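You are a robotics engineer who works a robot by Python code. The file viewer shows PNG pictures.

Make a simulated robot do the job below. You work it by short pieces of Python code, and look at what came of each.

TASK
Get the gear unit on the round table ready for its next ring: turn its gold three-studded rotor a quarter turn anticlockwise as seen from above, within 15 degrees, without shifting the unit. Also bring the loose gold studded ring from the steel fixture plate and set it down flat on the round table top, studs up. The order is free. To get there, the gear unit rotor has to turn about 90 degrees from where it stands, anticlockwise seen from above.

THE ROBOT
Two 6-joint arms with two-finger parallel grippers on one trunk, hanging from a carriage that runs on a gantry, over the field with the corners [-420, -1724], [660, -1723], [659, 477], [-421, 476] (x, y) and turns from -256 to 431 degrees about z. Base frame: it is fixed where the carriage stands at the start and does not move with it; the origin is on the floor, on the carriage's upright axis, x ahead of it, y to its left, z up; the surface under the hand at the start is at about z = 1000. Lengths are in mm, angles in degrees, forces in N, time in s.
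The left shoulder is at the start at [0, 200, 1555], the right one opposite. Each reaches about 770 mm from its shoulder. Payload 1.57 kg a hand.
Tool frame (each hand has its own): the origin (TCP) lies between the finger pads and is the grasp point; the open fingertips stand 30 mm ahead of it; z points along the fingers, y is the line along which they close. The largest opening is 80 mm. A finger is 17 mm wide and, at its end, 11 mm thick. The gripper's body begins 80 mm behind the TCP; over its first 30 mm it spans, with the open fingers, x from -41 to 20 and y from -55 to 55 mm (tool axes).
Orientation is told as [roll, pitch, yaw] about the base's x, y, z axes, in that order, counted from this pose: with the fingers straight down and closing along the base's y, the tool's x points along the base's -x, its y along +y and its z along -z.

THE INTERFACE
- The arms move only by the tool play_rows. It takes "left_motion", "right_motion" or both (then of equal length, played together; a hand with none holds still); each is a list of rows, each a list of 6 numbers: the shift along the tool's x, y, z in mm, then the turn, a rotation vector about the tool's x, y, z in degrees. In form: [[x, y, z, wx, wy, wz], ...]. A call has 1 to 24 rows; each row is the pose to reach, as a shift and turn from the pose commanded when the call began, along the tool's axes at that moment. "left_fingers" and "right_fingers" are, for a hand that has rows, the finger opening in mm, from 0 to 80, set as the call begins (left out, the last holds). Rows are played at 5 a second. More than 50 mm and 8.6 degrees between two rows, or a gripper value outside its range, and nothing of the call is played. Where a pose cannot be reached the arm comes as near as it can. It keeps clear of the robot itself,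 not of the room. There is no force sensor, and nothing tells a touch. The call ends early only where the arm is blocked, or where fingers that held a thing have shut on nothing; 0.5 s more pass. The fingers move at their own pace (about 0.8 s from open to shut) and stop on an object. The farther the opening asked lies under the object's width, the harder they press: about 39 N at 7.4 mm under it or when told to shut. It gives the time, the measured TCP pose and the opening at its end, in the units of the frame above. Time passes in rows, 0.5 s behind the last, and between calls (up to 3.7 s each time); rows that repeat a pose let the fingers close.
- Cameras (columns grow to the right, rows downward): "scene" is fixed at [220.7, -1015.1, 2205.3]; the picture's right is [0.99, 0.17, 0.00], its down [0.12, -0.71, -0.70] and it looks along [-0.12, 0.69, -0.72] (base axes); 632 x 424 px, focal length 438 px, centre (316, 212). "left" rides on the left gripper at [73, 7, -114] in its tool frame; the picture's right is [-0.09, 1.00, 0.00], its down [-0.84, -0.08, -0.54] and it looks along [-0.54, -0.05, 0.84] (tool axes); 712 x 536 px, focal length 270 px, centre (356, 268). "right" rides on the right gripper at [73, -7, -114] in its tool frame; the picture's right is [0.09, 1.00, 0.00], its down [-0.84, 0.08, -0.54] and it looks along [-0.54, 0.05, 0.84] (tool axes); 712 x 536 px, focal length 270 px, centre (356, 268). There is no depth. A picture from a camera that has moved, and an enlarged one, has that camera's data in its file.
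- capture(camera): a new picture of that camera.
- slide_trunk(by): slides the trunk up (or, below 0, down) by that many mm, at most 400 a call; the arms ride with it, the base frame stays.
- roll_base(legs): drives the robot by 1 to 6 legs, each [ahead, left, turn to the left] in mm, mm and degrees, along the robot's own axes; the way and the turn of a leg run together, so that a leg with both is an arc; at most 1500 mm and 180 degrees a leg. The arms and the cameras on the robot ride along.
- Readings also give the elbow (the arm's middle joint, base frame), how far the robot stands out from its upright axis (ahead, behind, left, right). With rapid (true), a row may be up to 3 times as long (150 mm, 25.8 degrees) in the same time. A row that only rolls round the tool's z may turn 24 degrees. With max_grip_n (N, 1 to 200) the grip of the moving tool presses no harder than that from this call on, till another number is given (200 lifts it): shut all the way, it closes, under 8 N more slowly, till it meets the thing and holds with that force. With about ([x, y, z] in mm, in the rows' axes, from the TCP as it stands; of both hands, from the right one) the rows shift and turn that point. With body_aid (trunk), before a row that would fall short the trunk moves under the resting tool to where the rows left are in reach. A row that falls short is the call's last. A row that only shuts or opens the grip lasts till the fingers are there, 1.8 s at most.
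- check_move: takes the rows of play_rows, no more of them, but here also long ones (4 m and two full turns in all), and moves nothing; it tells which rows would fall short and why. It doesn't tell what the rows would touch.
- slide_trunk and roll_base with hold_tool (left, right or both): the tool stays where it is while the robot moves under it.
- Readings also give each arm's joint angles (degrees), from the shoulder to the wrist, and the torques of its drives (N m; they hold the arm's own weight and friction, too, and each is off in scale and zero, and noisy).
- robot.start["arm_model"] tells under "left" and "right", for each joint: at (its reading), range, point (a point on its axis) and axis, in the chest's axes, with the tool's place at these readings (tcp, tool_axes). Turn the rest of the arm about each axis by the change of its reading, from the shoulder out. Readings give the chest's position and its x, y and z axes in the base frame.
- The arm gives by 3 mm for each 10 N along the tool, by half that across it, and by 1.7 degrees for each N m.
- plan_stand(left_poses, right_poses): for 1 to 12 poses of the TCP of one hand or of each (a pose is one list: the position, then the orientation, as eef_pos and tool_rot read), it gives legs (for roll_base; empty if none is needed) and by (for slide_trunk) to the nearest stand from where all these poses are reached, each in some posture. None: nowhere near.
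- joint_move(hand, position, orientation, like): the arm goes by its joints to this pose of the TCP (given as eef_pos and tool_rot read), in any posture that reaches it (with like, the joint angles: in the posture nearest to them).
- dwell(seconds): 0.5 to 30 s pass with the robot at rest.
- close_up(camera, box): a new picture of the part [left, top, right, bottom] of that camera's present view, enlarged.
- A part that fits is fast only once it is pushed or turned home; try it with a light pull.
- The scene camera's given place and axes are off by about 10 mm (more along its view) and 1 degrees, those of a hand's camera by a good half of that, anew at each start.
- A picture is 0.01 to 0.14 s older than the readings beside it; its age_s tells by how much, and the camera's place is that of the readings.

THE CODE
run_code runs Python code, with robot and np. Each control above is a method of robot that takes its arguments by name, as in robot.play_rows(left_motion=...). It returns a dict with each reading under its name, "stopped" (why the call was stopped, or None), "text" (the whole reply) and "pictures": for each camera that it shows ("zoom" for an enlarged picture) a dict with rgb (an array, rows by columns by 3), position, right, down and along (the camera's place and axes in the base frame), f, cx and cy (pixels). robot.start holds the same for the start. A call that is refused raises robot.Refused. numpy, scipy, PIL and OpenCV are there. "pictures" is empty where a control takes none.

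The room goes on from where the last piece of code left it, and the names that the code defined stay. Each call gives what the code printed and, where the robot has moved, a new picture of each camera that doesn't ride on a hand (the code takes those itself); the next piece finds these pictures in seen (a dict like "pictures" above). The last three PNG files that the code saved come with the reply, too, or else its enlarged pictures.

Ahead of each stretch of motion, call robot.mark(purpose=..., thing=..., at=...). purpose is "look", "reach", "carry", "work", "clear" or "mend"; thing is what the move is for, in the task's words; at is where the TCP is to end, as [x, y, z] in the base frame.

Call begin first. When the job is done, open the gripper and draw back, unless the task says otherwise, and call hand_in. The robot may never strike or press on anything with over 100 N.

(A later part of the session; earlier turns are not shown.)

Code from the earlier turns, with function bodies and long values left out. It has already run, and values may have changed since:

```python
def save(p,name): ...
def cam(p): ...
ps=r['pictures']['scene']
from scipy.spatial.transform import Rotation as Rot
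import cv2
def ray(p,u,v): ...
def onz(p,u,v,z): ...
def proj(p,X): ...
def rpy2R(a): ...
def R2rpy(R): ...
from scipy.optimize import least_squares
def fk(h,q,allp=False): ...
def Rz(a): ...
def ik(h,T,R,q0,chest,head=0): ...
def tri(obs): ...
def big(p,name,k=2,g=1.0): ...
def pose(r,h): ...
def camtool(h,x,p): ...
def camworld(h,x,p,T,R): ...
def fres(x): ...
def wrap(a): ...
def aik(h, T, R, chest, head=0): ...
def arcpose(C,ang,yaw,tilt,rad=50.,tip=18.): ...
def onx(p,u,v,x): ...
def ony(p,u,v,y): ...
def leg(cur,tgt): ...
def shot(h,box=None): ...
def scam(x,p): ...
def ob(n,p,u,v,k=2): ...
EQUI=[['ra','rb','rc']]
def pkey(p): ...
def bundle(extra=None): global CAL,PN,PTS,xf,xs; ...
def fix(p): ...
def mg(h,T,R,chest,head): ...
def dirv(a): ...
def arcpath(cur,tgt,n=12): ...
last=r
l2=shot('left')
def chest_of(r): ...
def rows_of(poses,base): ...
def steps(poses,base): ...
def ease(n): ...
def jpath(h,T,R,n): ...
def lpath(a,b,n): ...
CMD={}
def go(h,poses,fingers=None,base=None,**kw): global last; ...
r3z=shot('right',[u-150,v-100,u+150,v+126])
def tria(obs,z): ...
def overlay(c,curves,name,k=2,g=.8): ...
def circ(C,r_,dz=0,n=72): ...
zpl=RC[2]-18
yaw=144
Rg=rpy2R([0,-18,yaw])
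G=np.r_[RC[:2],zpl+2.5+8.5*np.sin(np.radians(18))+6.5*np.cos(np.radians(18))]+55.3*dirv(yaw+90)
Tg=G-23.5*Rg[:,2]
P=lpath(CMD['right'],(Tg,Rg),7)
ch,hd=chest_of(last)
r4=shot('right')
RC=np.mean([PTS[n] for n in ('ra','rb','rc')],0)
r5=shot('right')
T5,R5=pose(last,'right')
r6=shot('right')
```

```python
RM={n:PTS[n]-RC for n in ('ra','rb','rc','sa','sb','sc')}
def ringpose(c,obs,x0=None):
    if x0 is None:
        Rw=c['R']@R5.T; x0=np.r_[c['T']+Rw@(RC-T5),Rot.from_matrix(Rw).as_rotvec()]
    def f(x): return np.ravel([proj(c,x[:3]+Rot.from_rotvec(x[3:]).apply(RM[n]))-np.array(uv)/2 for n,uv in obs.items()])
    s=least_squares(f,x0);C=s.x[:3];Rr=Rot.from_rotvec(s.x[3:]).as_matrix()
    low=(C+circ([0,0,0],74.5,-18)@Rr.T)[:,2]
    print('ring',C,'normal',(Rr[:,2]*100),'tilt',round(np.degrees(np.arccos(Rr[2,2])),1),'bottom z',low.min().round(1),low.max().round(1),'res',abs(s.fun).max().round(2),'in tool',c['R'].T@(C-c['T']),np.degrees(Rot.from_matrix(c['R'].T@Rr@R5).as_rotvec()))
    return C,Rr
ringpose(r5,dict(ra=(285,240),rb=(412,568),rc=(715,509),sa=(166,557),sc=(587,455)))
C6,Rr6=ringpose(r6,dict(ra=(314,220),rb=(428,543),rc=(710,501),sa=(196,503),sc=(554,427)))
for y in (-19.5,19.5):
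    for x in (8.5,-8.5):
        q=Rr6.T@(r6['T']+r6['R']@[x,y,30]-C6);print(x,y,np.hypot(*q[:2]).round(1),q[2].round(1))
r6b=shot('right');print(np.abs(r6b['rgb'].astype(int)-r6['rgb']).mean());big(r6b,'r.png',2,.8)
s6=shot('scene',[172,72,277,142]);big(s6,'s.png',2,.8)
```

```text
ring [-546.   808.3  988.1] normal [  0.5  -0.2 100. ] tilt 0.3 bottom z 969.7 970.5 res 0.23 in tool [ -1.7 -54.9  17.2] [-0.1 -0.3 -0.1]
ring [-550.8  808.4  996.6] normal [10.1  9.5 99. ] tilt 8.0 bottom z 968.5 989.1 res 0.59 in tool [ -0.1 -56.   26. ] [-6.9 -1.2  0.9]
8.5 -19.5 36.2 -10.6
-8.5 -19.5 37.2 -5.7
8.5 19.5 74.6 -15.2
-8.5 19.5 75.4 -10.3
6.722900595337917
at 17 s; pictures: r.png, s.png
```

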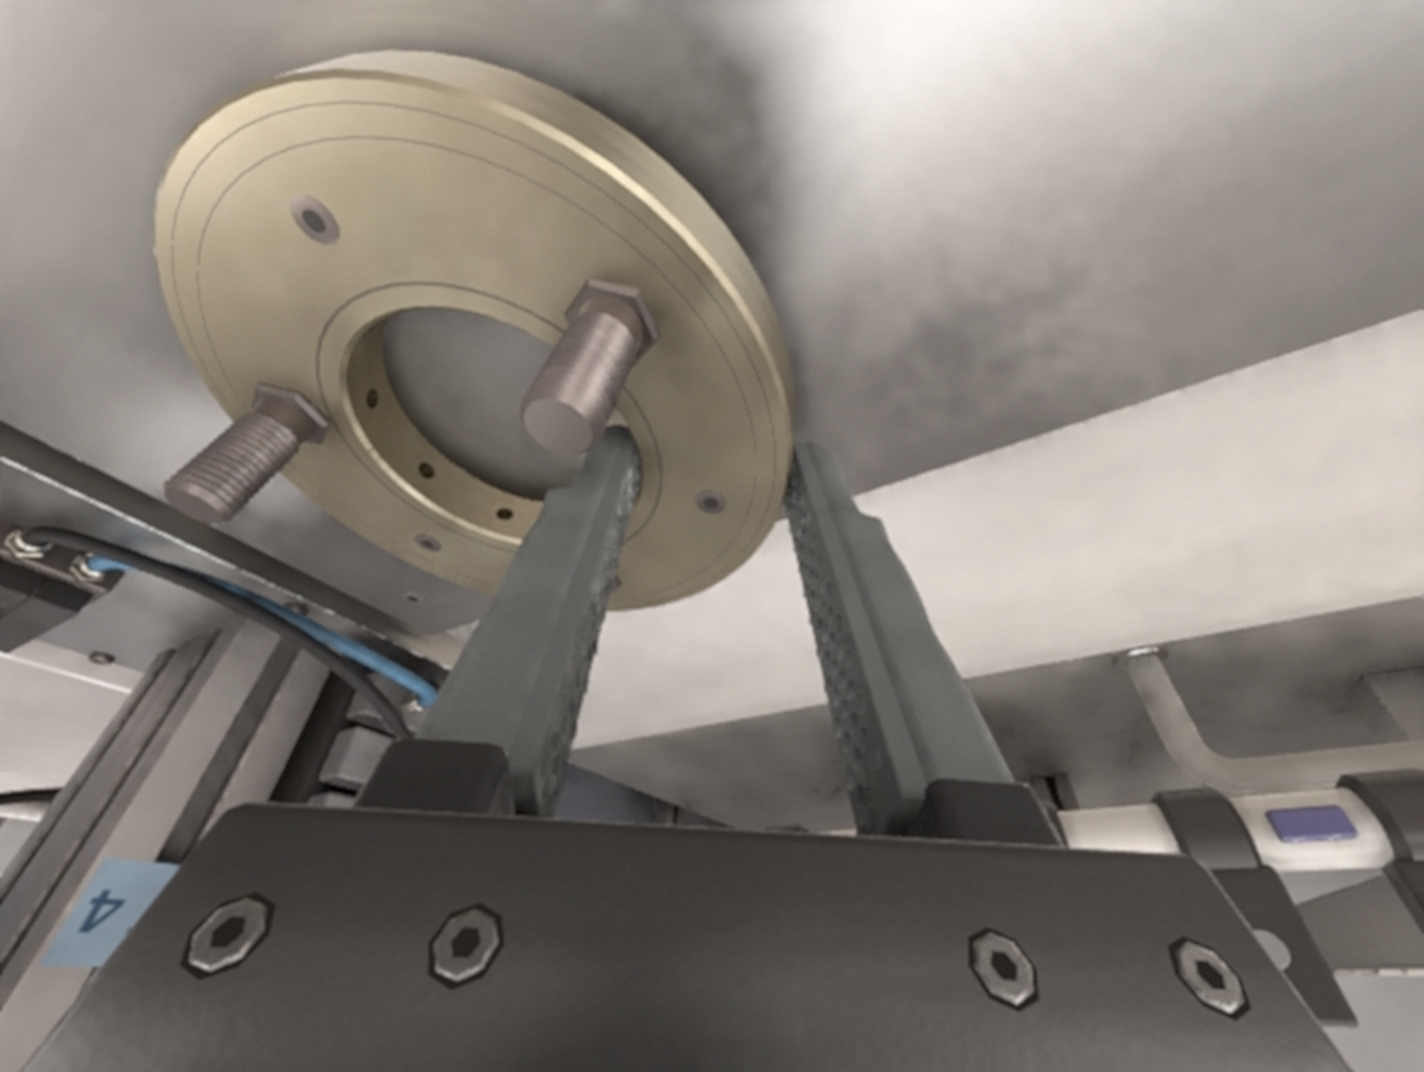

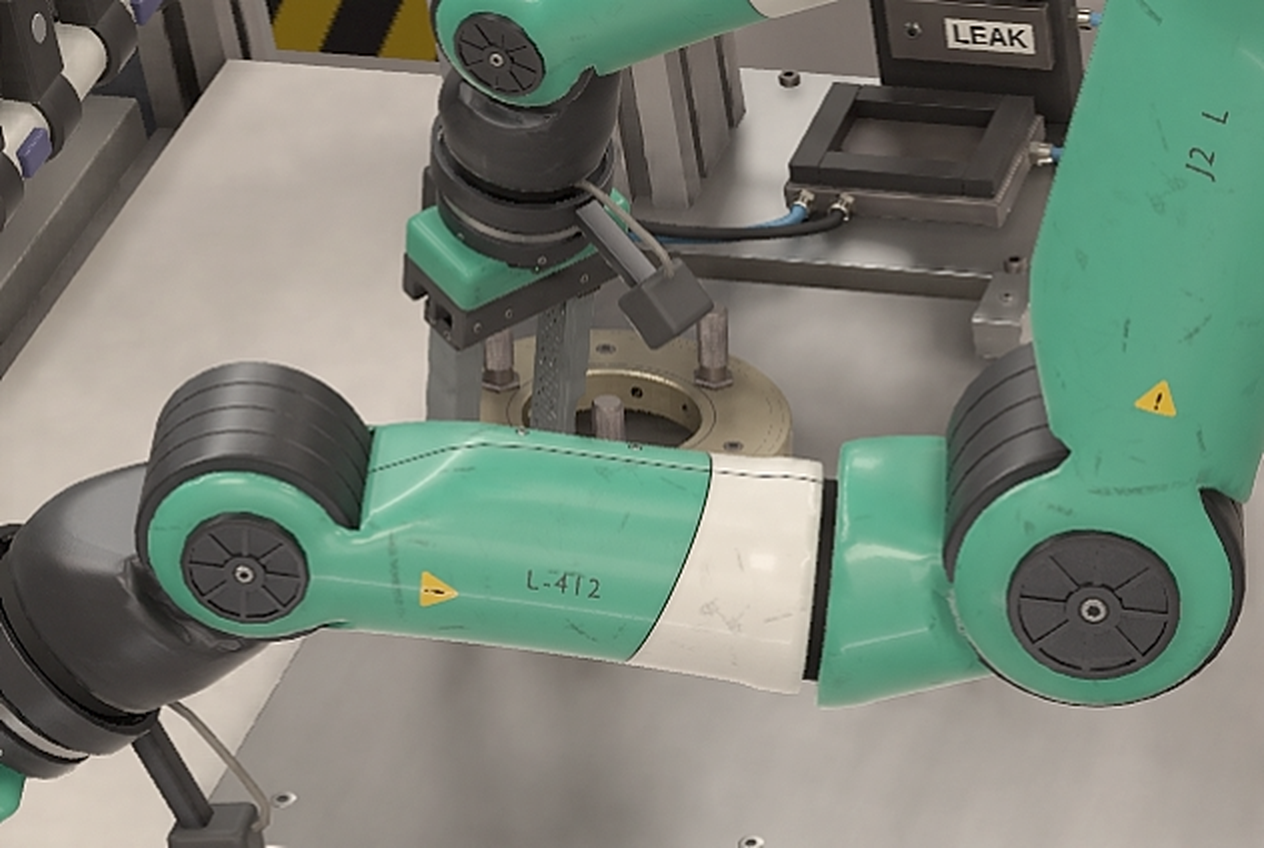

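```python
from scipy.optimize import linprog
c=fix(r3z);o,d=ray(c,920/2,385/2);S=PTS['sc']
def linedist(c,u,v,S):
    o,d=ray(c,u/2,v/2);n=np.cross(d,[0,0,1.]);return abs((S-o)@n/np.linalg.norm(n))
print('stud radius',linedist(c,930,300,S),linedist(c,1078,300,S))
def capacity(cons,y,com,g,N,mu):
    cols=[]
    for p,n,side in cons:
        n=n/np.linalg.norm(n);a=np.cross(n,[.3,.2,1]);a/=np.linalg.norm(a);b=np.cross(n,a)
        for k in np.linspace(0,2*np.pi,16,endpoint=False):
            f=n+mu*(a*np.cos(k)+b*np.sin(k));cols.append(np.r_[f,np.cross(p-com,f),side*f@y/2])
    A=np.c_[np.array(cols).T,np.r_[g,0,0,0,0]];cc=np.zeros(A.shape[1]);cc[-1]=-1
    s=linprog(cc,A_eq=A,b_eq=np.r_[np.zeros(6),N]);return round(-s.fun,1) if s.success else 0
def config(t,roll,stud,depth=None):
    R=Rot.from_euler('x',-roll,degrees=True).as_matrix()@rpy2R([0,-t,0]);x,y,z=R.T
    zo=-(18-1-8.5*abs(x[2])-11*abs(y[2])) if depth is None else -depth
    tip=np.array([-zo/2*np.tan(np.radians(t)),74.5,zo]);cons=[(np.array([0,74.5,zo]),np.array([0,-1.,0]),-1)];E=[]
    for s_ in (-8.5,8.5):
        q=tip+s_*x-39.5*y;q=q-z*q[2]/z[2];q[1]=np.sqrt(37**2-q[0]**2);n=np.cross(z,[q[1],-q[0],0]);n*=np.sign(n[1]);cons.append((q,n,1));E.append(q)
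    info=None
    if stud is not None:
        q=tip-39.5*y+stud*x;q=q+z*(33.5-q[2])/z[2];q[1]=np.sqrt(52.1**2-q[0]**2)-7;cons.append((q,y,1));info=(round(q@y-min(e@y for e in E),1),round(np.degrees(np.arcsin(q[0]/52.1)),1),round((tip-39.5*y)[2],1))
    return cons,y,info
com=np.array([0,0,-7.5]);g=np.array([0,0,-1.])
HY=[(39,.4),(39,.5),(39,.7),(19.5,1.),(19.5,1.3)]
cons,y,_=config(18,7,None,12.7);print('now',[capacity(cons,y,com,g,*h) for h in HY])
for t in (0,10,18,25,30):
  for so in (0,4):
    roll=min(np.arange(0,20,.5),key=lambda r_:abs(config(t,r_,so)[2][0]));cons,y,info=config(t,roll,so)
    print(t,so,'roll',roll,info,[capacity(cons,y,com,g,*h) for h in HY],'| tilted',[[capacity(cons,y,com,Rot.from_euler(ax,a,degrees=True).inv().apply(g),*h) for h in (HY[1],HY[4])] for ax,a in (('x',-20),('x',20),('y',-12))])
```

```text
stud radius 6.880247745396106 6.516192242602651
now [12.1, 14.3, 18.6, 12.5, 15.7]
0 0 roll 15.0 (np.float64(0.1), np.float64(0.0), np.float64(-3.9)) [20.0, 26.9, 31.2, 18.1, 20.5] | tilted [[27.0, 18.8], [27.6, 25.8], [22.8, 18.9]]
0 4 roll 15.0 (np.float64(-0.0), np.float64(-4.4), np.float64(-3.9)) [20.1, 25.4, 29.0, 17.2, 19.7] | tilted [[24.9, 18.3], [27.8, 24.7], [21.3, 18.3]]
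10 0 roll 15.0 (np.float64(0.0), np.float64(-6.0), np.float64(-2.5)) [20.5, 24.5, 28.2, 16.8, 19.5] | tilted [[24.0, 18.0], [28.2, 24.5], [21.2, 18.6]]
10 4 roll 14.0 (np.float64(0.0), np.float64(-10.6), np.float64(-3.4)) [21.0, 23.2, 27.0, 16.3, 19.1] | tilted [[22.8, 17.6], [26.8, 23.8], [20.5, 18.3]]
18 0 roll 14.5 (np.float64(-0.1), np.float64(-11.0), np.float64(-1.8)) [21.1, 23.1, 27.0, 16.4, 19.3] | tilted [[22.7, 17.8], [26.9, 24.4], [20.9, 19.1]]
18 4 roll 12.0 (np.float64(0.1), np.float64(-16.4), np.float64(-3.9)) [20.6, 22.6, 26.6, 16.4, 19.5] | tilted [[22.2, 17.9], [26.2, 24.6], [20.7, 19.3]]
25 0 roll 13.0 (np.float64(-0.0), np.float64(-16.1), np.float64(-2.1)) [21.0, 23.0, 27.2, 16.8, 20.1] | tilted [[22.5, 18.3], [26.9, 25.7], [21.5, 20.5]]
25 4 roll 9.0 (np.float64(-0.0), np.float64(-22.7), np.float64(-5.6)) [20.8, 22.9, 27.3, 17.0, 20.5] | tilted [[22.5, 18.6], [26.7, 26.2], [21.5, 20.8]]
30 0 roll 10.5 (np.float64(0.0), np.float64(-21.0), np.float64(-3.6)) [21.4, 23.5, 28.0, 17.5, 21.2] | tilted [[22.9, 19.1], [27.6, 27.5], [22.4, 22.0]]
30 4 roll 5.5 (np.float64(0.0), np.float64(-29.0), np.float64(-7.9)) [21.2, 23.4, 28.0, 17.6, 21.4] | tilted [[22.9, 19.3], [27.3, 27.8], [22.2, 21.8]]
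at 17 s; pictures: none, as the robot has not moved
```

```python
robot.mark(purpose='mend',thing='loose gold studded ring',at=[-545,750,1004])
go('right',lpath(CMD['right'],(Tg+[0,0,-.5],Rg),4))
r7=shot('right');big(r7,'r.png',2,.8)
```

```text
stopped None t 18.6 pos [-576.4  758.7 1006.8] rot [-0.1, -18.4, 144.4] err [-2.9 -1.   4.3] [0.3 0.3 0.4] gap 38.3 q [22.8, 26.5, 0.0, 29.8, -12.9, -40.5, 35.7] tau [0.55, 7.97, 0.08, 2.81, -0.4, 0.95, 0.14] chest [-130.9, 473.0, 1634.2]
at 19 s; pictures: scene, r.png
```

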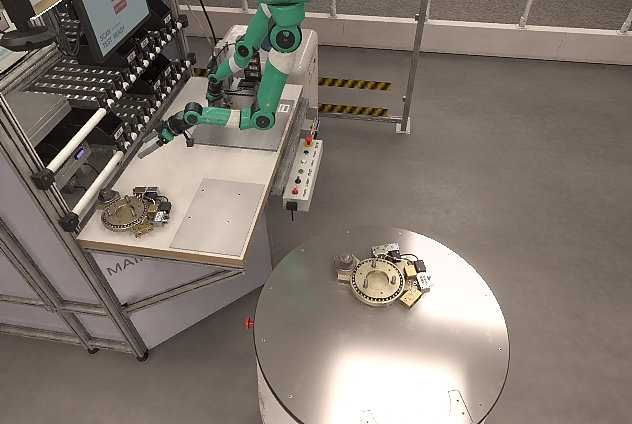

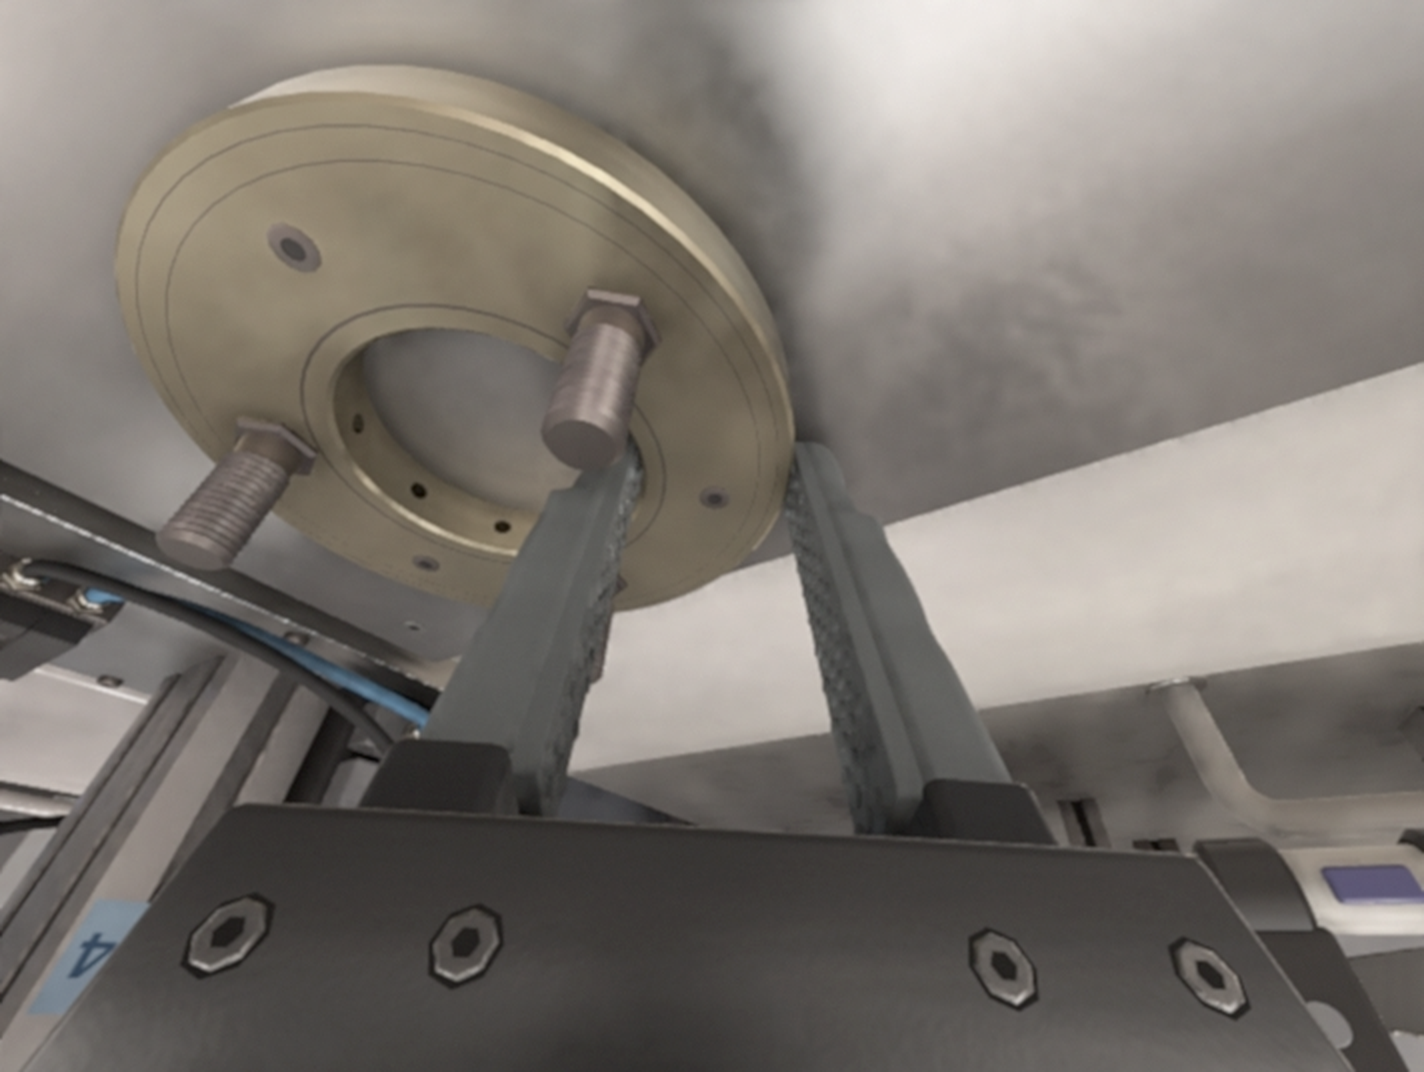

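```python
C7,Rr7=ringpose(r7,dict(ra=(293,248),rb=(426,563),rc=(714,497),sa=(191,553),sc=(580,444)))
S7=C7+Rr7@RM['sc'];sang=np.degrees(np.arctan2(*(Rr7@(RM['sc']*[1,1,0]))[1::-1]))%360;print(sang)
C7=np.r_[C7[:2],987.9]
t_,so=25,3
roll=min(np.arange(0,20,.5),key=lambda r_:abs(config(t_,r_,so)[2][0]));cons,y,info=config(t_,roll,so);print(roll,info,[capacity(cons,y,com,g,*h) for h in HY])
yaw2=sang+info[1]-90
Rl=Rot.from_euler('x',-roll,degrees=True).as_matrix()@rpy2R([0,-t_,0]);x_,y_,z_=Rl.T
zo=-(18-1-8.5*abs(x_[2])-11*abs(y_[2]));tip=np.array([-zo/2*np.tan(np.radians(t_)),74.5,zo])
Tl=tip-19.8*y_-30*z_
Tg2=C7+Rz(yaw2)@Tl;Rg2=Rz(yaw2)@Rl;print(yaw2,Tg2,R2rpy(Rg2))
ch,hd=chest_of(last)
T7,R7=pose(last,'right')
gap=54
P=[(T7+[0,0,-1],Rg)]*2+lpath((T7,Rg),(Tg2+[0,0,1.],Rg2),6)
S7=C7+52.1*dirv(sang)
for T,R in P:
    tips=np.array([T+R@[x,y,30] for x in (-8.5,8.5) for y in (-gap/2,gap/2,gap/2+11)])
    F=np.array([T+R@[x,-gap/2,z] for x in np.linspace(-8.5,8.5,5) for z in range(-30,31,2)]);F=F[F[:,2]<1022]
    print(T,round(mg('right',T,R,ch,hd),1),tips[:,2].min().round(1),np.linalg.norm(tips[:,:2]-C7[:2],axis=1),'stud',(np.linalg.norm(F[:,:2]-S7[:2],axis=1).min()-7).round(1))
print(steps(P,CMD['right']))
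```

```text
ring [-551.8  809.1  986.8] normal [  0.2  -0.1 100. ] tilt 0.1 bottom z 968.6 969.0 res 0.36 in tool [ -2.6 -55.3  22. ] [-0.7  0.2 -2. ]
286.96231824171144
10.0 (np.float64(0.1), np.float64(-21.0), np.float64(-4.7)) [20.9, 23.0, 27.2, 16.9, 20.4]
175.96231824171144 [-546.   748.9 1006.6] [ -11.   -24.6 -179.4]
[-576.4  758.7 1005.8] 2.9 974.6 [29.3 82.6 93.6 29.5 82.7 93.7] stud 11.5
[-576.4  758.7 1005.8] 2.9 974.6 [29.3 82.6 93.6 29.5 82.7 93.7] stud 11.5
[-572.7  757.5 1006.9] 10.2 975.1 [28.6 81.8 92.8 28.5 81.7 92.7] stud 9.9
[-567.4  755.8 1007. ] 12.4 974.3 [28.1 81.1 92.  27.3 80.7 91.6] stud 8.7
[-561.2  753.8 1007.2] 12.7 973.3 [28.  80.8 91.7 26.7 80.  90.9] stud 7.4
[-555.   751.8 1007.3] 13.7 972.2 [28.6 81.1 92.  26.8 80.  90.9] stud 7.0
[-549.7  750.1 1007.5] 14.9 971.3 [29.7 82.  92.8 27.5 80.5 91.4] stud 7.5
[-546.   748.9 1007.6] 15.9 970.6 [30.8 82.9 93.6 28.2 81.1 91.9] stud 6.9
(np.float64(6.504712994778822), np.float64(7.073063609299323))
at 19 s; pictures: none, as the robot has not moved
```

```python
robot.mark(purpose='mend',thing='loose gold studded ring',at=[float(v) for v in Tg2])
P=[(T7+[0,0,-1],Rg)]*2+lpath((T7,Rg),(Tg2,Rg2),6)
go('right',P,54)
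r8=shot('right');big(r8,'r.png',2,.8)
```

```text
stopped None t 20.7 pos [-548.1  748.1 1008.7] rot [-11.2, -25.2, -179.5] err [-2.1 -0.8  2.1] [ 0.2  0.6 -0.2] gap 54.4 q [22.5, 8.5, 0.0, 55.8, -11.7, -38.4, 1.2] tau [0.08, 2.97, 0.07, 2.1, -0.05, -0.59, -0.22] chest [-131.7, 471.8, 1634.5]
at 21 s; pictures: scene, r.png
```

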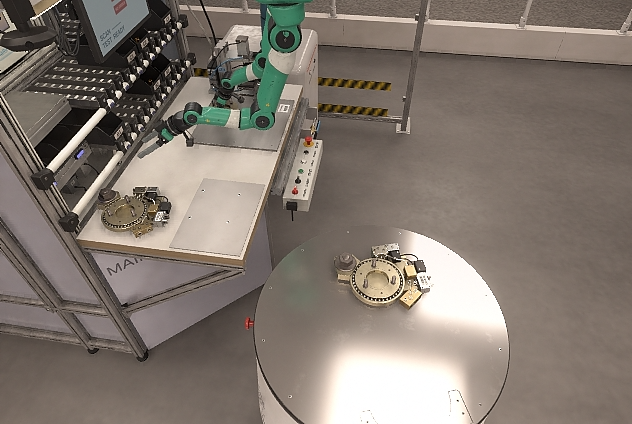

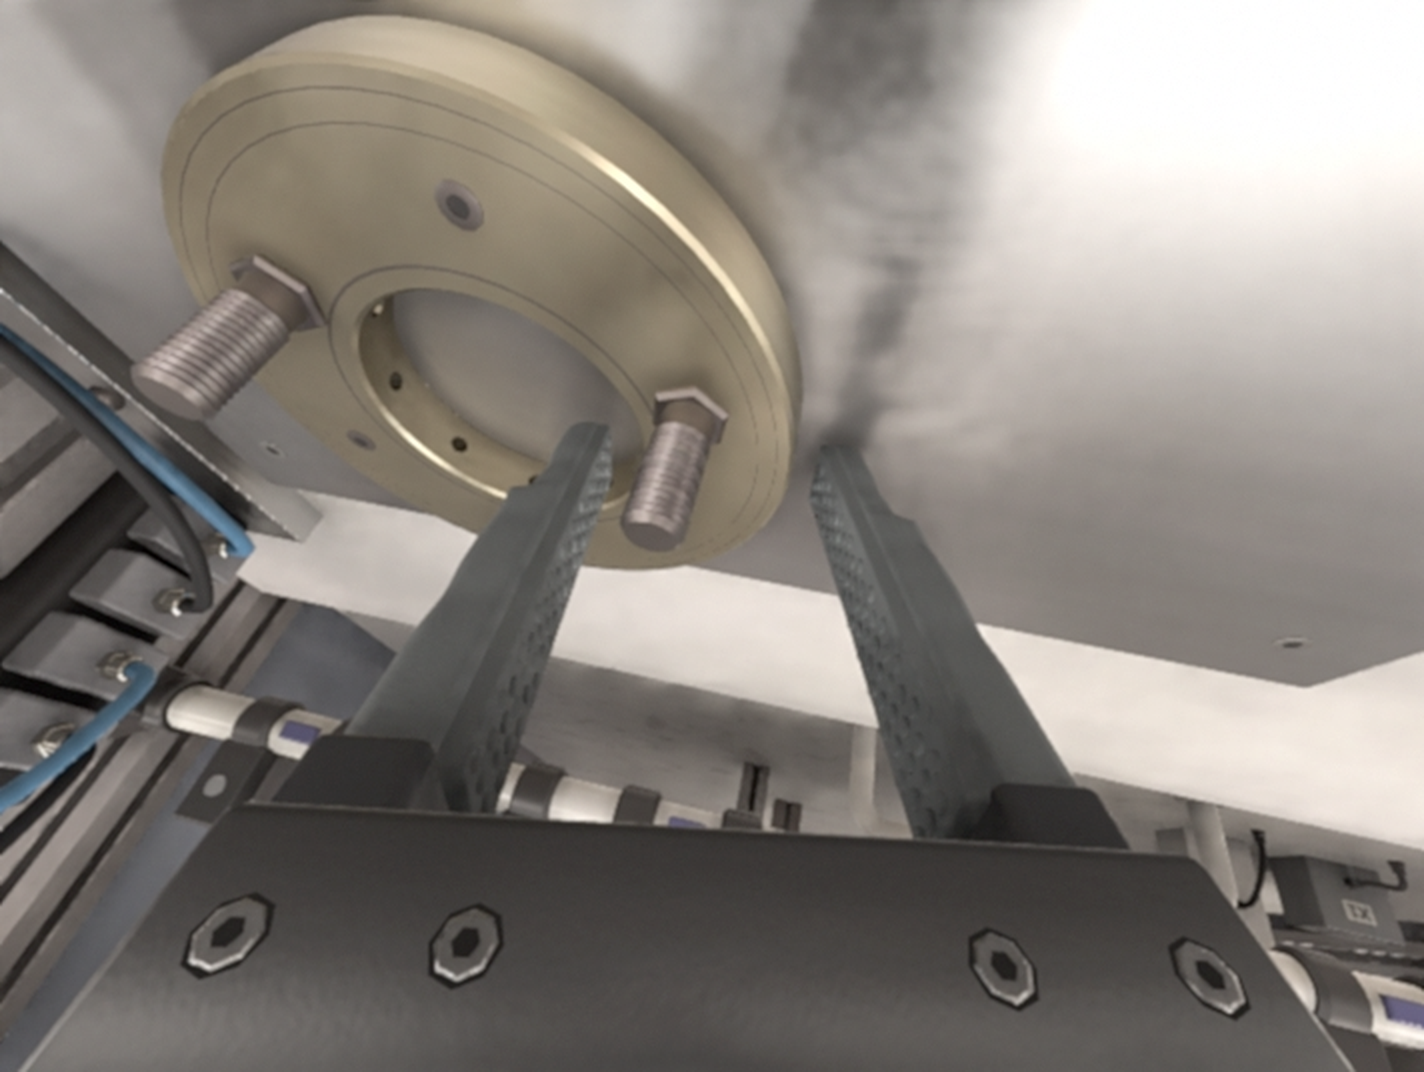

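```python
C8,Rr8=ringpose(r8,dict(ra=(458,206),rb=(361,440),sa=(166,395),sc=(651,534)),np.r_[C7,0,0,0])
def grip_info(c,C,Rr,gap):
    print('stud top in tool',c['R'].T@(C+Rr@RM['sc']-c['T']))
    for y in (-gap/2,gap/2):
        for x in (8.5,-8.5):
            q=Rr.T@(c['T']+c['R']@[x,y,30]-C);print((x,y,float(np.hypot(*q[:2]).round(1)),float(q[2].round(1))),end=' ')
    print()
grip_info(r8,C8,Rr8,39.6)
```

```text
ring [-552.6  808.2  988.3] normal [  0.5  -0.6 100. ] tilt 0.4 bottom z 969.8 970.9 res 1.35 in tool [  5.1 -55.   31.4] [ 1.9  9.6 30.8]
stud top in tool [  4.3 -13.  -14.3]
(8.5, -19.8, 34.9, -6.2) (-8.5, -19.8, 37.8, 1.0) (8.5, 19.8, 73.8, -12.9) (-8.5, 19.8, 75.9, -5.8)
at 21 s; pictures: none, as the robot has not moved
```

```python
go('right',[(Tg2+[-.5,-.7,0],Rg2)],0)
r9=shot('right');big(r9,'r.png',2,.8)
```

```text
stopped None t 21.7 pos [-546.   748.1 1006.8] rot [-10.3, -24.8, 180.0] err [ 0.5 -0.1  0.2] [-0.6  0.2 -0.3] gap 39.6 q [22.7, 8.4, 0.0, 56.0, -10.7, -38.9, 0.6] tau [-0.42, 6.14, 0.12, 3.15, -0.44, 0.19, -0.59] chest [-131.3, 471.7, 1634.4]
at 22 s; pictures: scene, r.png
```

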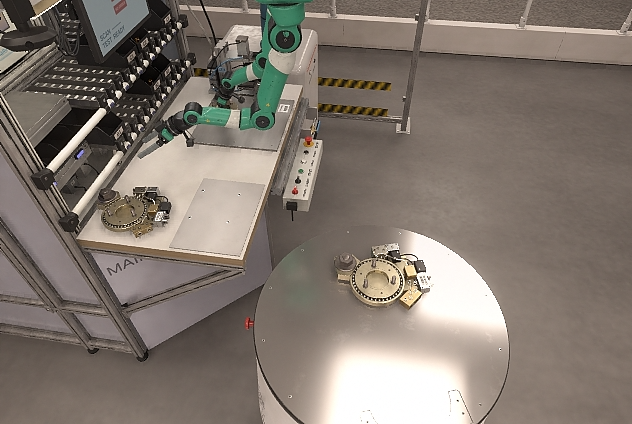

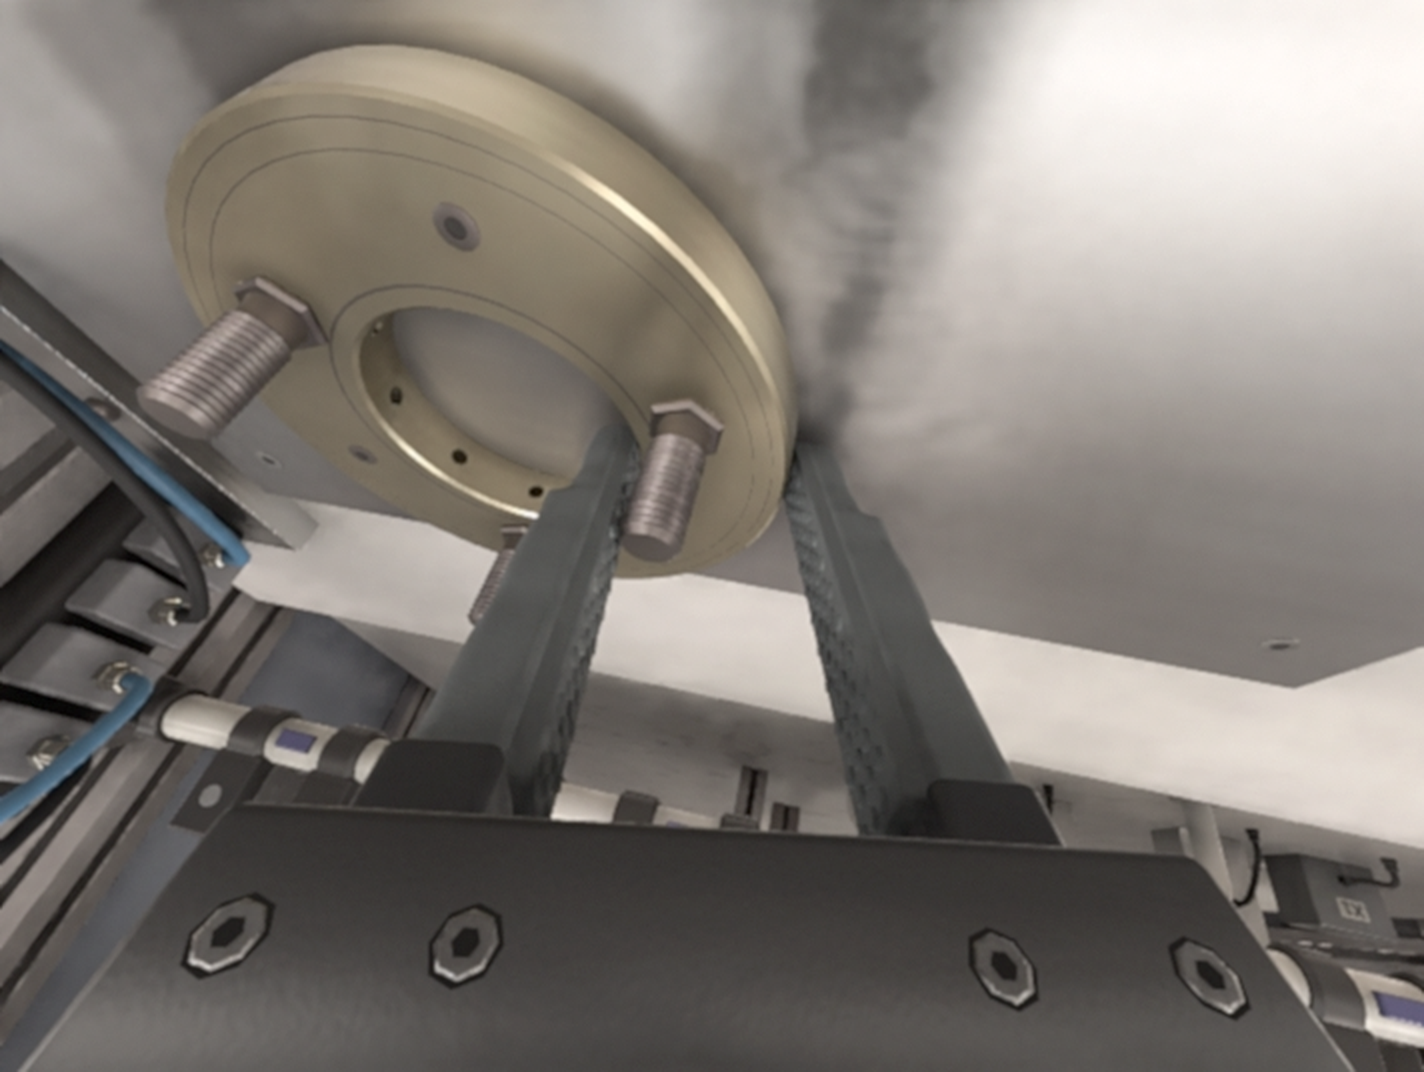

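```python
O9=dict(ra=(456,227),rb=(362,454),sa=(174,417),sc=(648,546))
C9,Rr9=ringpose(r9,O9,np.r_[C7,0,0,0]);grip_info(r9,C9,Rr9,39.6)
robot.mark(purpose='carry',thing='loose gold studded ring',at=[161,-353,1037])
go('right',lpath(CMD['right'],(Tg2+[-4,0,17],Rg2),4))
r10=shot('right');big(r10,'r.png',2,.8)
def track(ref,O,c,w=14,s_=30):
    out={}
    A=cv2.GaussianBlur(cv2.cvtColor(ref['rgb'],cv2.COLOR_RGB2GRAY),(0,0),.8);B=cv2.GaussianBlur(cv2.cvtColor(c['rgb'],cv2.COLOR_RGB2GRAY),(0,0),.8)
    A=cv2.resize(A,None,fx=2,fy=2,interpolation=cv2.INTER_CUBIC);B=cv2.resize(B,None,fx=2,fy=2,interpolation=cv2.INTER_CUBIC)
    for n,(u,v) in O.items():
        k={'ra':28,'rb':15,'sa':26,'sc':22}[n]
        m=cv2.matchTemplate(B[v-k-s_:v+k+s_+1,u-k-s_:u+k+s_+1],A[v-k:v+k+1,u-k:u+k+1],cv2.TM_CCOEFF_NORMED);_,q,_,l=cv2.minMaxLoc(m)
        out[n]=(u+l[0]-s_,v+l[1]-s_);print(n,out[n],round(q,2),end='; ')
    print();return out
def held(c,O):
    Rw=c['R']@r9['R'].T
    C,Rr=ringpose(c,O,np.r_[c['T']+Rw@(C9-r9['T']),Rot.from_matrix(Rw@Rr9).as_rotvec()]);grip_info(c,C,Rr,last['right_finger_gap']);return C,Rr
O10=track(r9,O9,r10);C10,Rr10=held(r10,O10)
```

```text
ring [-553.6  808.4  987. ] normal [  0.   -0.1 100. ] tilt 0.1 bottom z 968.9 969.1 res 0.58 in tool [  1.4 -55.6  31.6] [ 2.1  9.2 30. ]
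stud top in tool [  1.4 -13.3 -13.9]
(8.5, -19.8, 35.8, -7.3) (-8.5, -19.8, 37.2, -0.2) (8.5, 19.8, 74.5, -13.7) (-8.5, 19.8, 75.8, -6.6) 
stopped None t 23.2 pos [-547.2  748.5 1024.3] rot [-9.0, -24.3, 179.9] err [ 2.8 -0.4  0.7] [-1.8 -0.3  0.1] gap 39.6 q [23.7, 7.2, 0.0, 62.9, -7.2, -44.9, -3.5] tau [0.0, 14.54, 0.09, 10.72, -1.52, 2.56, -0.44] chest [-130.9, 472.2, 1634.4]
ra (458, 226) 0.99; rb (364, 456) 0.99; sa (177, 415) 0.97; sc (648, 542) 1.0; 
ring [-555.6  808.4 1002.9] normal [  0.8   1.8 100. ] tilt 1.1 bottom z 983.4 986.3 res 0.64 in tool [  1.1 -55.5  32.1] [ 1.8  8.3 29.8]
stud top in tool [  1.9 -13.4 -13.4]
(8.5, -19.8, 35.9, -6.8) (-8.5, -19.8, 37.1, 0.0) (8.5, 19.8, 74.6, -13.2) (-8.5, 19.8, 75.7, -6.4)
at 23 s; pictures: scene, r.png
```

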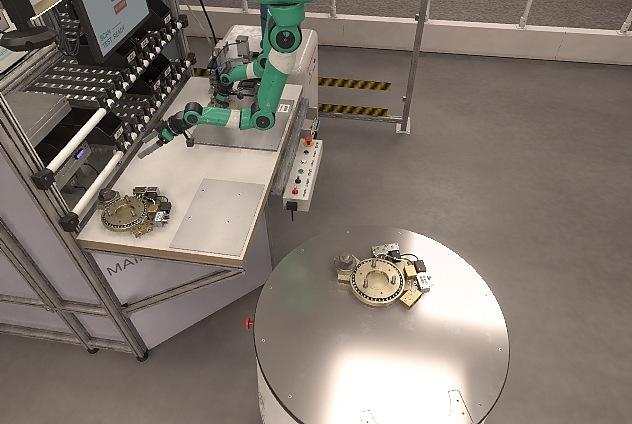

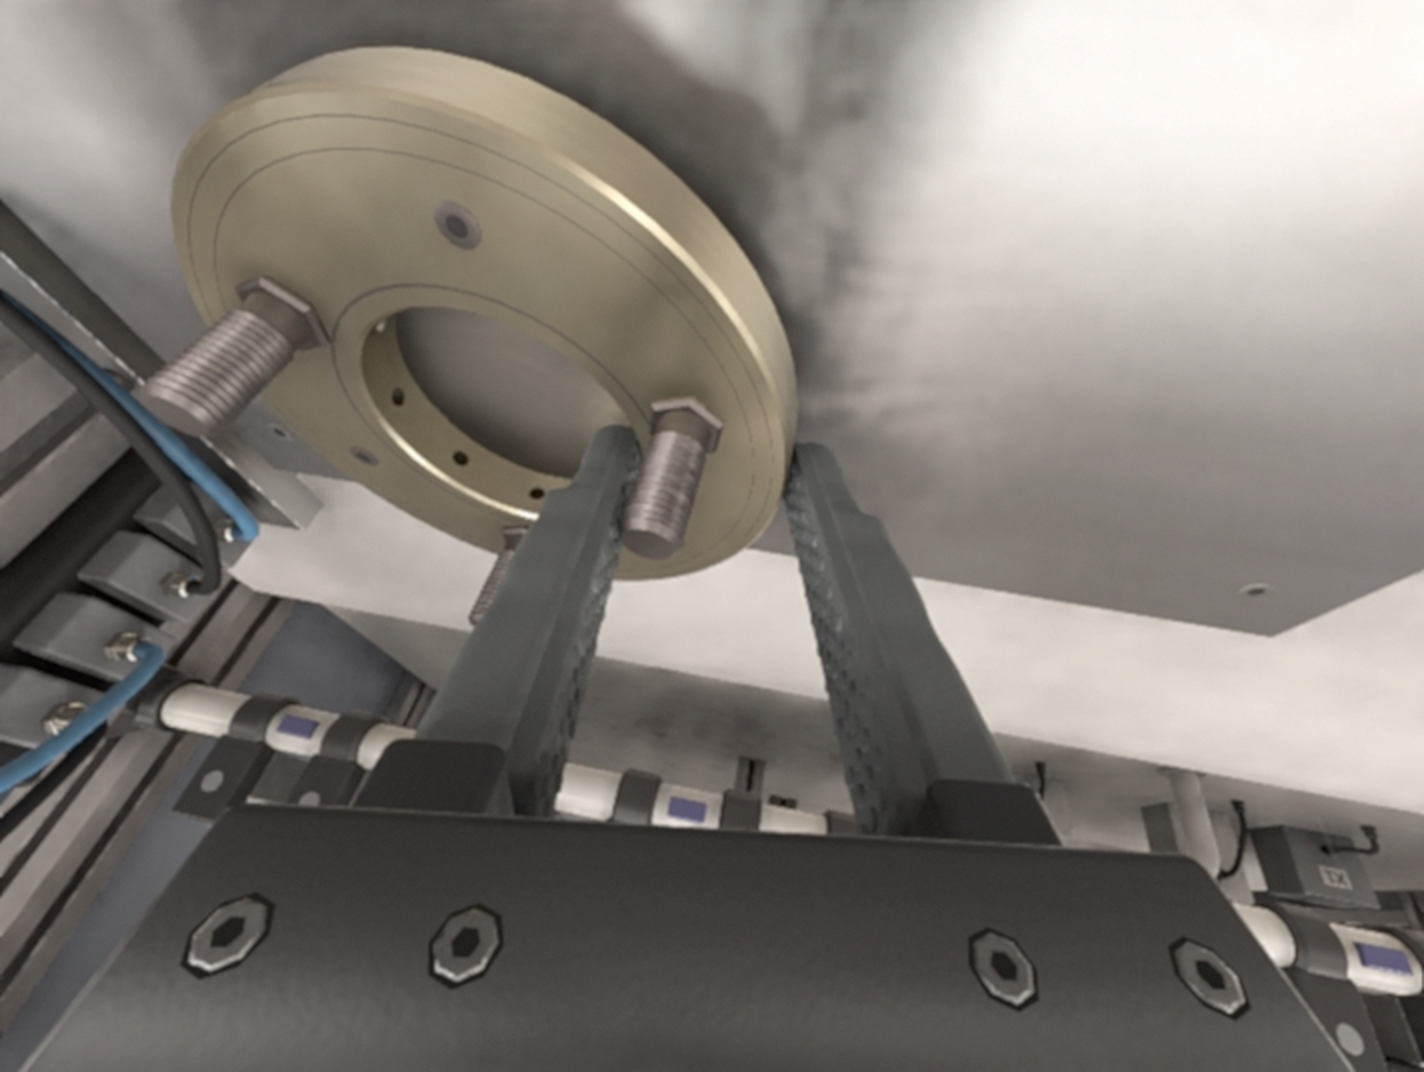

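```python
c=fix(l2);o,d1=ray(c,0,501);_,d2=ray(c,125,481);n=np.cross(d1,d2)
for uv in ((300/3,190/3),(455/3,50/3)):
    o2,d=ray(fix(ps),*uv);print('monitor',o2+d*((o-o2)@n)/(d@n))
def wallpose(h,C,H,t=22,roll=7,clear=2.0,out=0):
    # C: centre of the ring's top face; the hand grips the wall on its own side
    s_=1 if h=='left' else -1
    Rl=Rot.from_euler('x',-s_*roll,degrees=True).as_matrix()@rpy2R([0,-t,0]);x_,y_,z_=Rl.T
    zo=-(18-clear-8.5*abs(x_[2])-11*abs(y_[2]));tip=np.array([-zo/2*np.tan(np.radians(t)),s_*(74.5+out),zo])
    return np.array(C)+Rz(H)@(tip-s_*19.6*y_-30*z_),Rz(H)@Rl
ch,hd=chest_of(last)
for drop in (70,80):
  for t in (20,22,25):
    print(drop,t,[(D,round(mg('left',*wallpose('left',np.r_[ch[:2],987.5+drop]+D*dirv(hd),hd,t),ch,hd),1)) for D in range(440,500,8)])
for roll in (3,5,7,10):
    C=np.r_[ch[:2],987.5+75]+468*dirv(hd)
    a={h+'_motion':rows_of([wallpose(h,C,hd,28,roll,out=40),wallpose(h,C,hd,22,roll)],CMD.get(h) or pose(last,h)) for h in ('left','right')}
    print(roll,robot.check_move(**a)['text'])
```

```text
monitor [-792.9  341.9 1450. ]
monitor [-796.6  794.3 1435.1]
70 20 [(440, np.float64(-1.3)), (448, np.float64(0.3)), (456, np.float64(2.1)), (464, np.float64(4.3)), (472, np.float64(7.1)), (480, np.float64(2.1)), (488, -99), (496, -99)]
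70 22 [(440, np.float64(0.2)), (448, np.float64(1.6)), (456, np.float64(3.2)), (464, np.float64(5.1)), (472, np.float64(7.4)), (480, np.float64(8.5)), (488, np.float64(-2.5)), (496, -99)]
70 25 [(440, np.float64(2.7)), (448, np.float64(4.0)), (456, np.float64(5.3)), (464, np.float64(7.0)), (472, np.float64(8.9)), (480, np.float64(11.2)), (488, np.float64(7.8)), (496, np.float64(-4.2))]
80 20 [(440, np.float64(-4.4)), (448, np.float64(-3.1)), (456, np.float64(-1.5)), (464, np.float64(0.3)), (472, np.float64(2.5)), (480, np.float64(5.4)), (488, np.float64(3.0)), (496, -99)]
80 22 [(440, np.float64(-2.9)), (448, np.float64(-1.7)), (456, np.float64(-0.2)), (464, np.float64(1.4)), (472, np.float64(3.3)), (480, np.float64(5.6)), (488, np.float64(8.8)), (496, np.float64(-1.0))]
80 25 [(440, np.float64(-0.3)), (448, np.float64(0.8)), (456, np.float64(2.1)), (464, np.float64(3.5)), (472, np.float64(5.1)), (480, np.float64(7.0)), (488, np.float64(9.4)), (496, np.float64(8.9))]
3 every row is in reach
5 every row is in reach
7 every row is in reach
10 every row is in reach
at 23 s; pictures: scene
```

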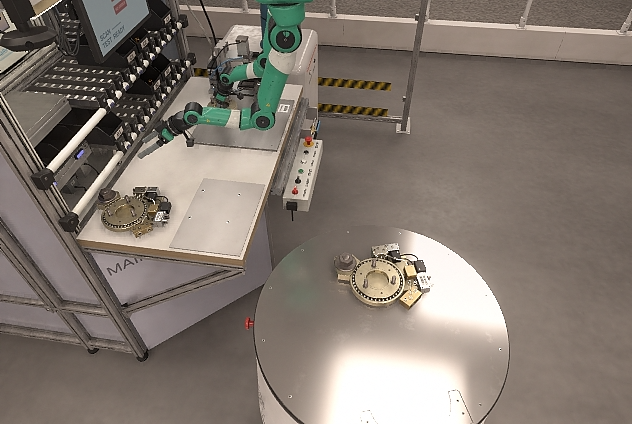

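```python
from scipy.spatial.transform import Slerp
def bez(pts,Ra,Rb,n):
    out=[];w=Rot.from_matrix(Ra.T@Rb).as_rotvec()
    for s in ease(n):
        Q=[np.array(p,float) for p in pts]
        while len(Q)>1: Q=[a*(1-s)+b*s for a,b in zip(Q,Q[1:])]
        out.append((Q[0],Ra@Rot.from_rotvec(w*s).as_matrix()))
    return out
def go2(PL,PR,fl_=None,fr_=None,**kw):
    global last
    a={}
    for h,P,f in (('left',PL,fl_),('right',PR,fr_)):
        a[h+'_motion']=rows_of(P,CMD.get(h) or pose(last,h))
        if f is not None: a[h+'_fingers']=f
    r=robot.play_rows(**a,**kw);last=r
    for h,P in (('left',PL),('right',PR)):
        CMD[h]=P[-1];T,R=pose(r,h)
        print(h,'pos',T,'rot',r[h+'_tool_rot'],'err',T-P[-1][0],np.degrees(Rot.from_matrix(R@P[-1][1].T).as_rotvec()),'gap',r[h+'_finger_gap'],'q',r[h+'_joint angles'],'tau',r[h+'_joint torques'])
    print('stopped',r['stopped'],'t',r['t'],'chest',r['chest position'])
    if r['stopped'] or 'short' in r['text']: print(r['text']);CMD.clear()
    return r
HX=133.8;CX=np.array([-555.5,808.4,987.5]);BX=np.r_[(CX-468*dirv(HX))[:2],HX];print(BX)
ch,hd=chest_of(last);hd%=360
Tset=Tg2+[-2,-.3,.3]
TR,RR=wallpose('right',CX+[0,0,70],HX,34,8,out=12)
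PR=[(Tset,Rg2)]*2+bez([Tset,Tset+[0,0,75],Tset+[5,10,85],TR],Rg2,RR,10)
studs=[CX+52.2*dirv(a) for a in (287,53,170)]
def studclear(T,R,gap,studs,top):
    F=np.array([T+R@[x,y,z] for x in (-8.5,0,8.5) for y in (-gap/2-11,-gap/2,gap/2,gap/2+11) for z in range(-30,31,3)])
    return min(np.hypot(np.maximum(np.linalg.norm(F[:,:2]-S[:2],axis=1)-7,0),np.maximum(F[:,2]-top,0)).min() for S in studs)
for T,R in PR: print(T,round(mg('right',T,R,ch,hd),1),round(studclear(T,R,64,studs,1022),1))
print(steps(PR,(Tset,Rg2)),[round(mg('right',TR,RR,np.r_[b[:2],ch[2]],b[2]),1) for b in arcpath(np.r_[ch[:2],hd],BX,8)])
TL,RL=wallpose('left',np.r_[ch[:2],987.5+70]+468*dirv(hd),hd,24,8,out=25)
PL=jpath('left',TL,RL,12);print(steps(PL,pose(last,'left')),[T for T,R in PL][::2],TL)
a={h+'_motion':rows_of(P,CMD.get(h) or pose(last,h)) for h,P in (('left',PL),('right',PR))}
print(robot.check_move(**a)['text'])
```

```text
[-231.6  470.6  133.8]
[-548.   748.6 1006.9] 16.4 12.3
[-548.   748.6 1006.9] 16.4 12.3
[-548.   748.7 1020.5] 12.5 14.5
[-547.5  749.5 1036.7] 8.5 17.4
[-546.4  751.7 1052.6] 5.1 22.3
[-543.9  756.5 1065.9] 2.8 29.8
[-539.6  764.7 1075.4] 1.7 30.1
[-533.   777.  1080.6] 1.8 30.8
[-524.3  793.2 1082.1] 3.0 33.0
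[-514.2  812.2 1080.8] 4.8 31.1
[-503.9  831.4 1078. ] 6.9 35.2
[-495.2  847.5 1075.1] 8.5 31.4
(np.float64(21.964136408789628), np.float64(5.749975766117876)) [np.float64(8.5), np.float64(8.6), np.float64(9.0), np.float64(9.7), np.float64(10.7), np.float64(12.1), np.float64(13.9), np.float64(15.9)]
q1 [-13.4  25.2   0.   49.4   2.2 -49.4  14. ]
(np.float64(22.71638823320142), np.float64(3.5790457897284904)) [array([-588.6,  158.3, 1234.1]), array([-592. ,  177.2, 1204.5]), array([-591.3,  202.2, 1168.7]), array([-584.4,  229.2, 1133.4]), array([-572.5,  253.9, 1103.7]), array([-559.7,  272.6, 1082.9])] [-554.7  278.8 1076.3]
every row is in reach
at 23 s; pictures: scene
```

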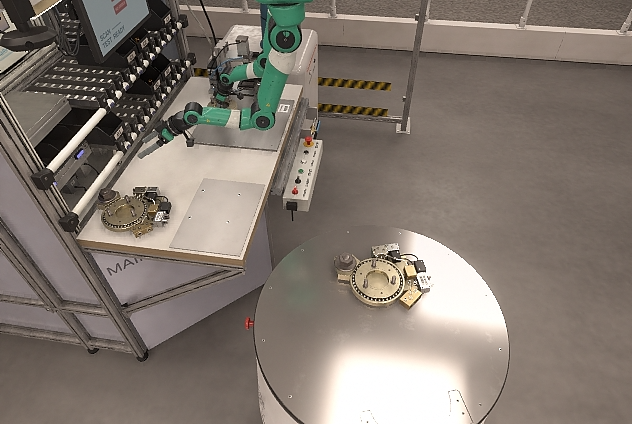

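```python
robot.mark(purpose='mend',thing='loose gold studded ring',at=[float(v) for v in Tset])
go('right',lpath(CMD['right'],(Tset,Rg2),4))
r11=shot('right');O11=track(r9,O9,r11);C11,Rr11=held(r11,O11)
assert C11[2]<989.3
robot.mark(purpose='reach',thing='loose gold studded ring',at=[float(v) for v in TR])
PR[0]=PR[1]=(Tset+[0,0,1.5],Rg2)
go2(PL,PR,60,60)
r12=shot('right');big(r12,'r.png',1,.8)
```

```text
stopped None t 24.5 pos [-546.9  745.8 1007.5] rot [-10.8, -24.4, -179.6] err [ 1.1 -2.8  0.6] [-0.2 -0.2 -0.1] gap 39.6 q [22.2, 8.8, 0.0, 55.8, -11.3, -39.5, 1.1] tau [-0.71, 13.03, 0.09, 9.2, -1.62, 2.58, -0.38] chest [-130.9, 472.3, 1634.5]
ra (457, 225) 1.0; rb (364, 455) 0.99; sa (176, 415) 0.99; sc (648, 543) 0.99; 
ring [-554.7  806.1  987.9] normal [  0.4  -0.8 100. ] tilt 0.5 bottom z 969.3 970.6 res 0.59 in tool [  1.4 -55.4  31.8] [ 1.7  8.6 29.8]
stud top in tool [  2.  -13.3 -13.8]
(8.5, -19.8, 35.7, -7.1) (-8.5, -19.8, 37.0, -0.1) (8.5, 19.8, 74.3, -13.6) (-8.5, 19.8, 75.6, -6.6) 
left pos [-553.9  277.4 1077.3] rot [-8.7, -23.8, -162.4] err [ 0.8 -1.4  1. ] [-0.1  0.  -0.1] gap 60.1 q [-13.5, 24.7, 0.0, 50.3, 1.9, -49.8, 14.4] tau [-0.85, 9.67, -0.45, 3.36, 0.3, 0.37, -0.15]
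right pos [-494.   847.9 1075.2] rot [9.9, -33.8, 128.4] err [1.2 0.4 0.1] [-0.   0.3  0.1] gap 60.3 q [41.9, -5.0, 0.0, 85.9, -5.1, -46.3, 23.2] tau [-0.39, 4.22, 0.09, 5.11, -0.13, 0.54, 0.03]
stopped None t 27.3 chest [-131.4, 472.6, 1634.5]
at 27 s; pictures: scene, r.png
```

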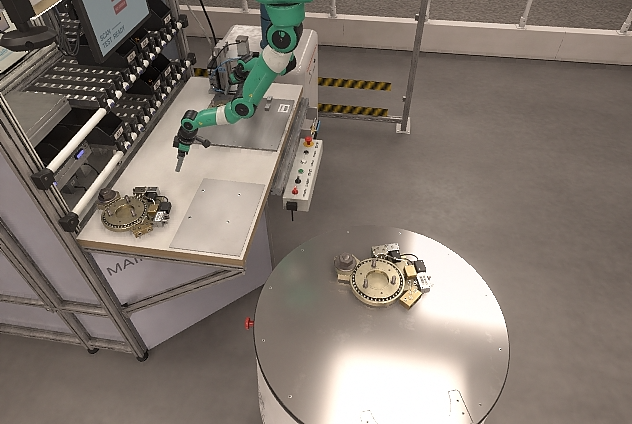

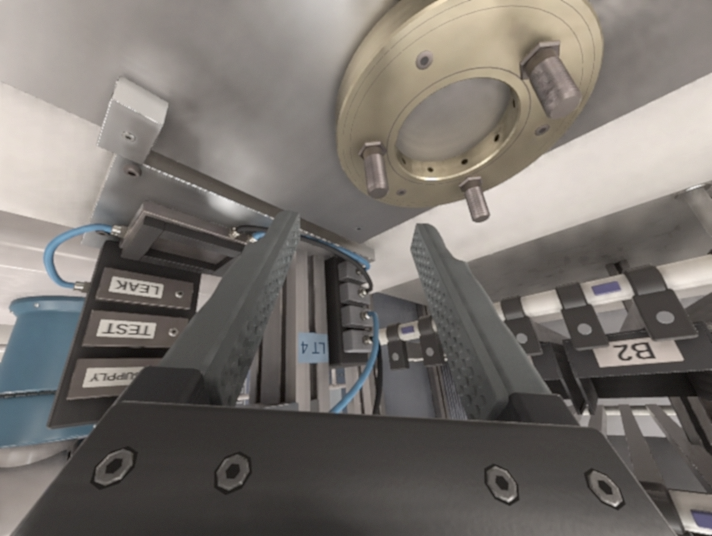

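```python
C12,Rr12=ringpose(r12,dict(ra=(848,122),rb=(802,385),rc=(1084,262),sa=(753,384),sb=(962,435),sc=(1130,209)),np.r_[CX,0,0,0])
CX=np.r_[C12[:2],987.7];HX=134.2;BX=np.r_[(CX-468*dirv(HX))[:2],HX];print(BX)
ch,hd=chest_of(last);hd%=360
robot.mark(purpose='reach',thing='loose gold studded ring',at=[float(v) for v in wallpose('left',CX,HX,22,8)[0]])
r=robot.roll_base(legs=[leg(np.r_[ch[:2],hd],BX)],hold_tool='right');last=r;CMD.clear();print(r['text'])
l13=shot('left');r13=shot('right');big(l13,'l.png',2,.8);big(r13,'r.png',2,.8)
```

```text
ring [-553.6  807.9  987.9] normal [  1.1  -0.9 100. ] tilt 0.8 bottom z 968.8 971.0 res 1.99 in tool [43.8 57.5 86.9] [  1.3  16.1 -15.9]
[-227.4  472.4  134.2]
t: 36.2
left_eef_pos: [-607.0, 741.9, 1077.7]
left_tool_rot: [-8.7, -23.7, 137.9]
left_finger_gap: 60.1
left_joint angles: [-13.5, 24.7, 0.0, 50.3, 2.0, -49.9, 14.3]
left_joint torques: [-0.92, 9.04, -0.55, 3.79, 0.23, 0.47, -0.1]
left_elbow: [-448.4, 470.3, 1376.1]
right_eef_pos: [-494.5, 848.0, 1074.5]
right_tool_rot: [9.4, -33.8, 128.7]
right_finger_gap: 60.3
right_joint angles: [-17.8, 18.7, 0.0, 54.8, -6.2, -38.9, 24.2]
right_joint torques: [0.0, 9.39, 0.13, 4.34, 0.04, 0.62, -0.05]
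right_elbow: [-195.1, 673.0, 1358.2]
trunk travel left (down, up): [-634.0, 2.0]
robot x, y, heading: [-226.7, 473.0, 134.5]
stands out: [479.0, 94.0, 276.0, 279.0]
chest position: [-228.5, 472.7, 1635.0]
chest axes: [[-0.6979, 0.7162, 0.0], [-0.7162, -0.6979, 0.0], [0.0, 0.0, 1.0]]
at 36 s; pictures: scene, l.png, r.png
```

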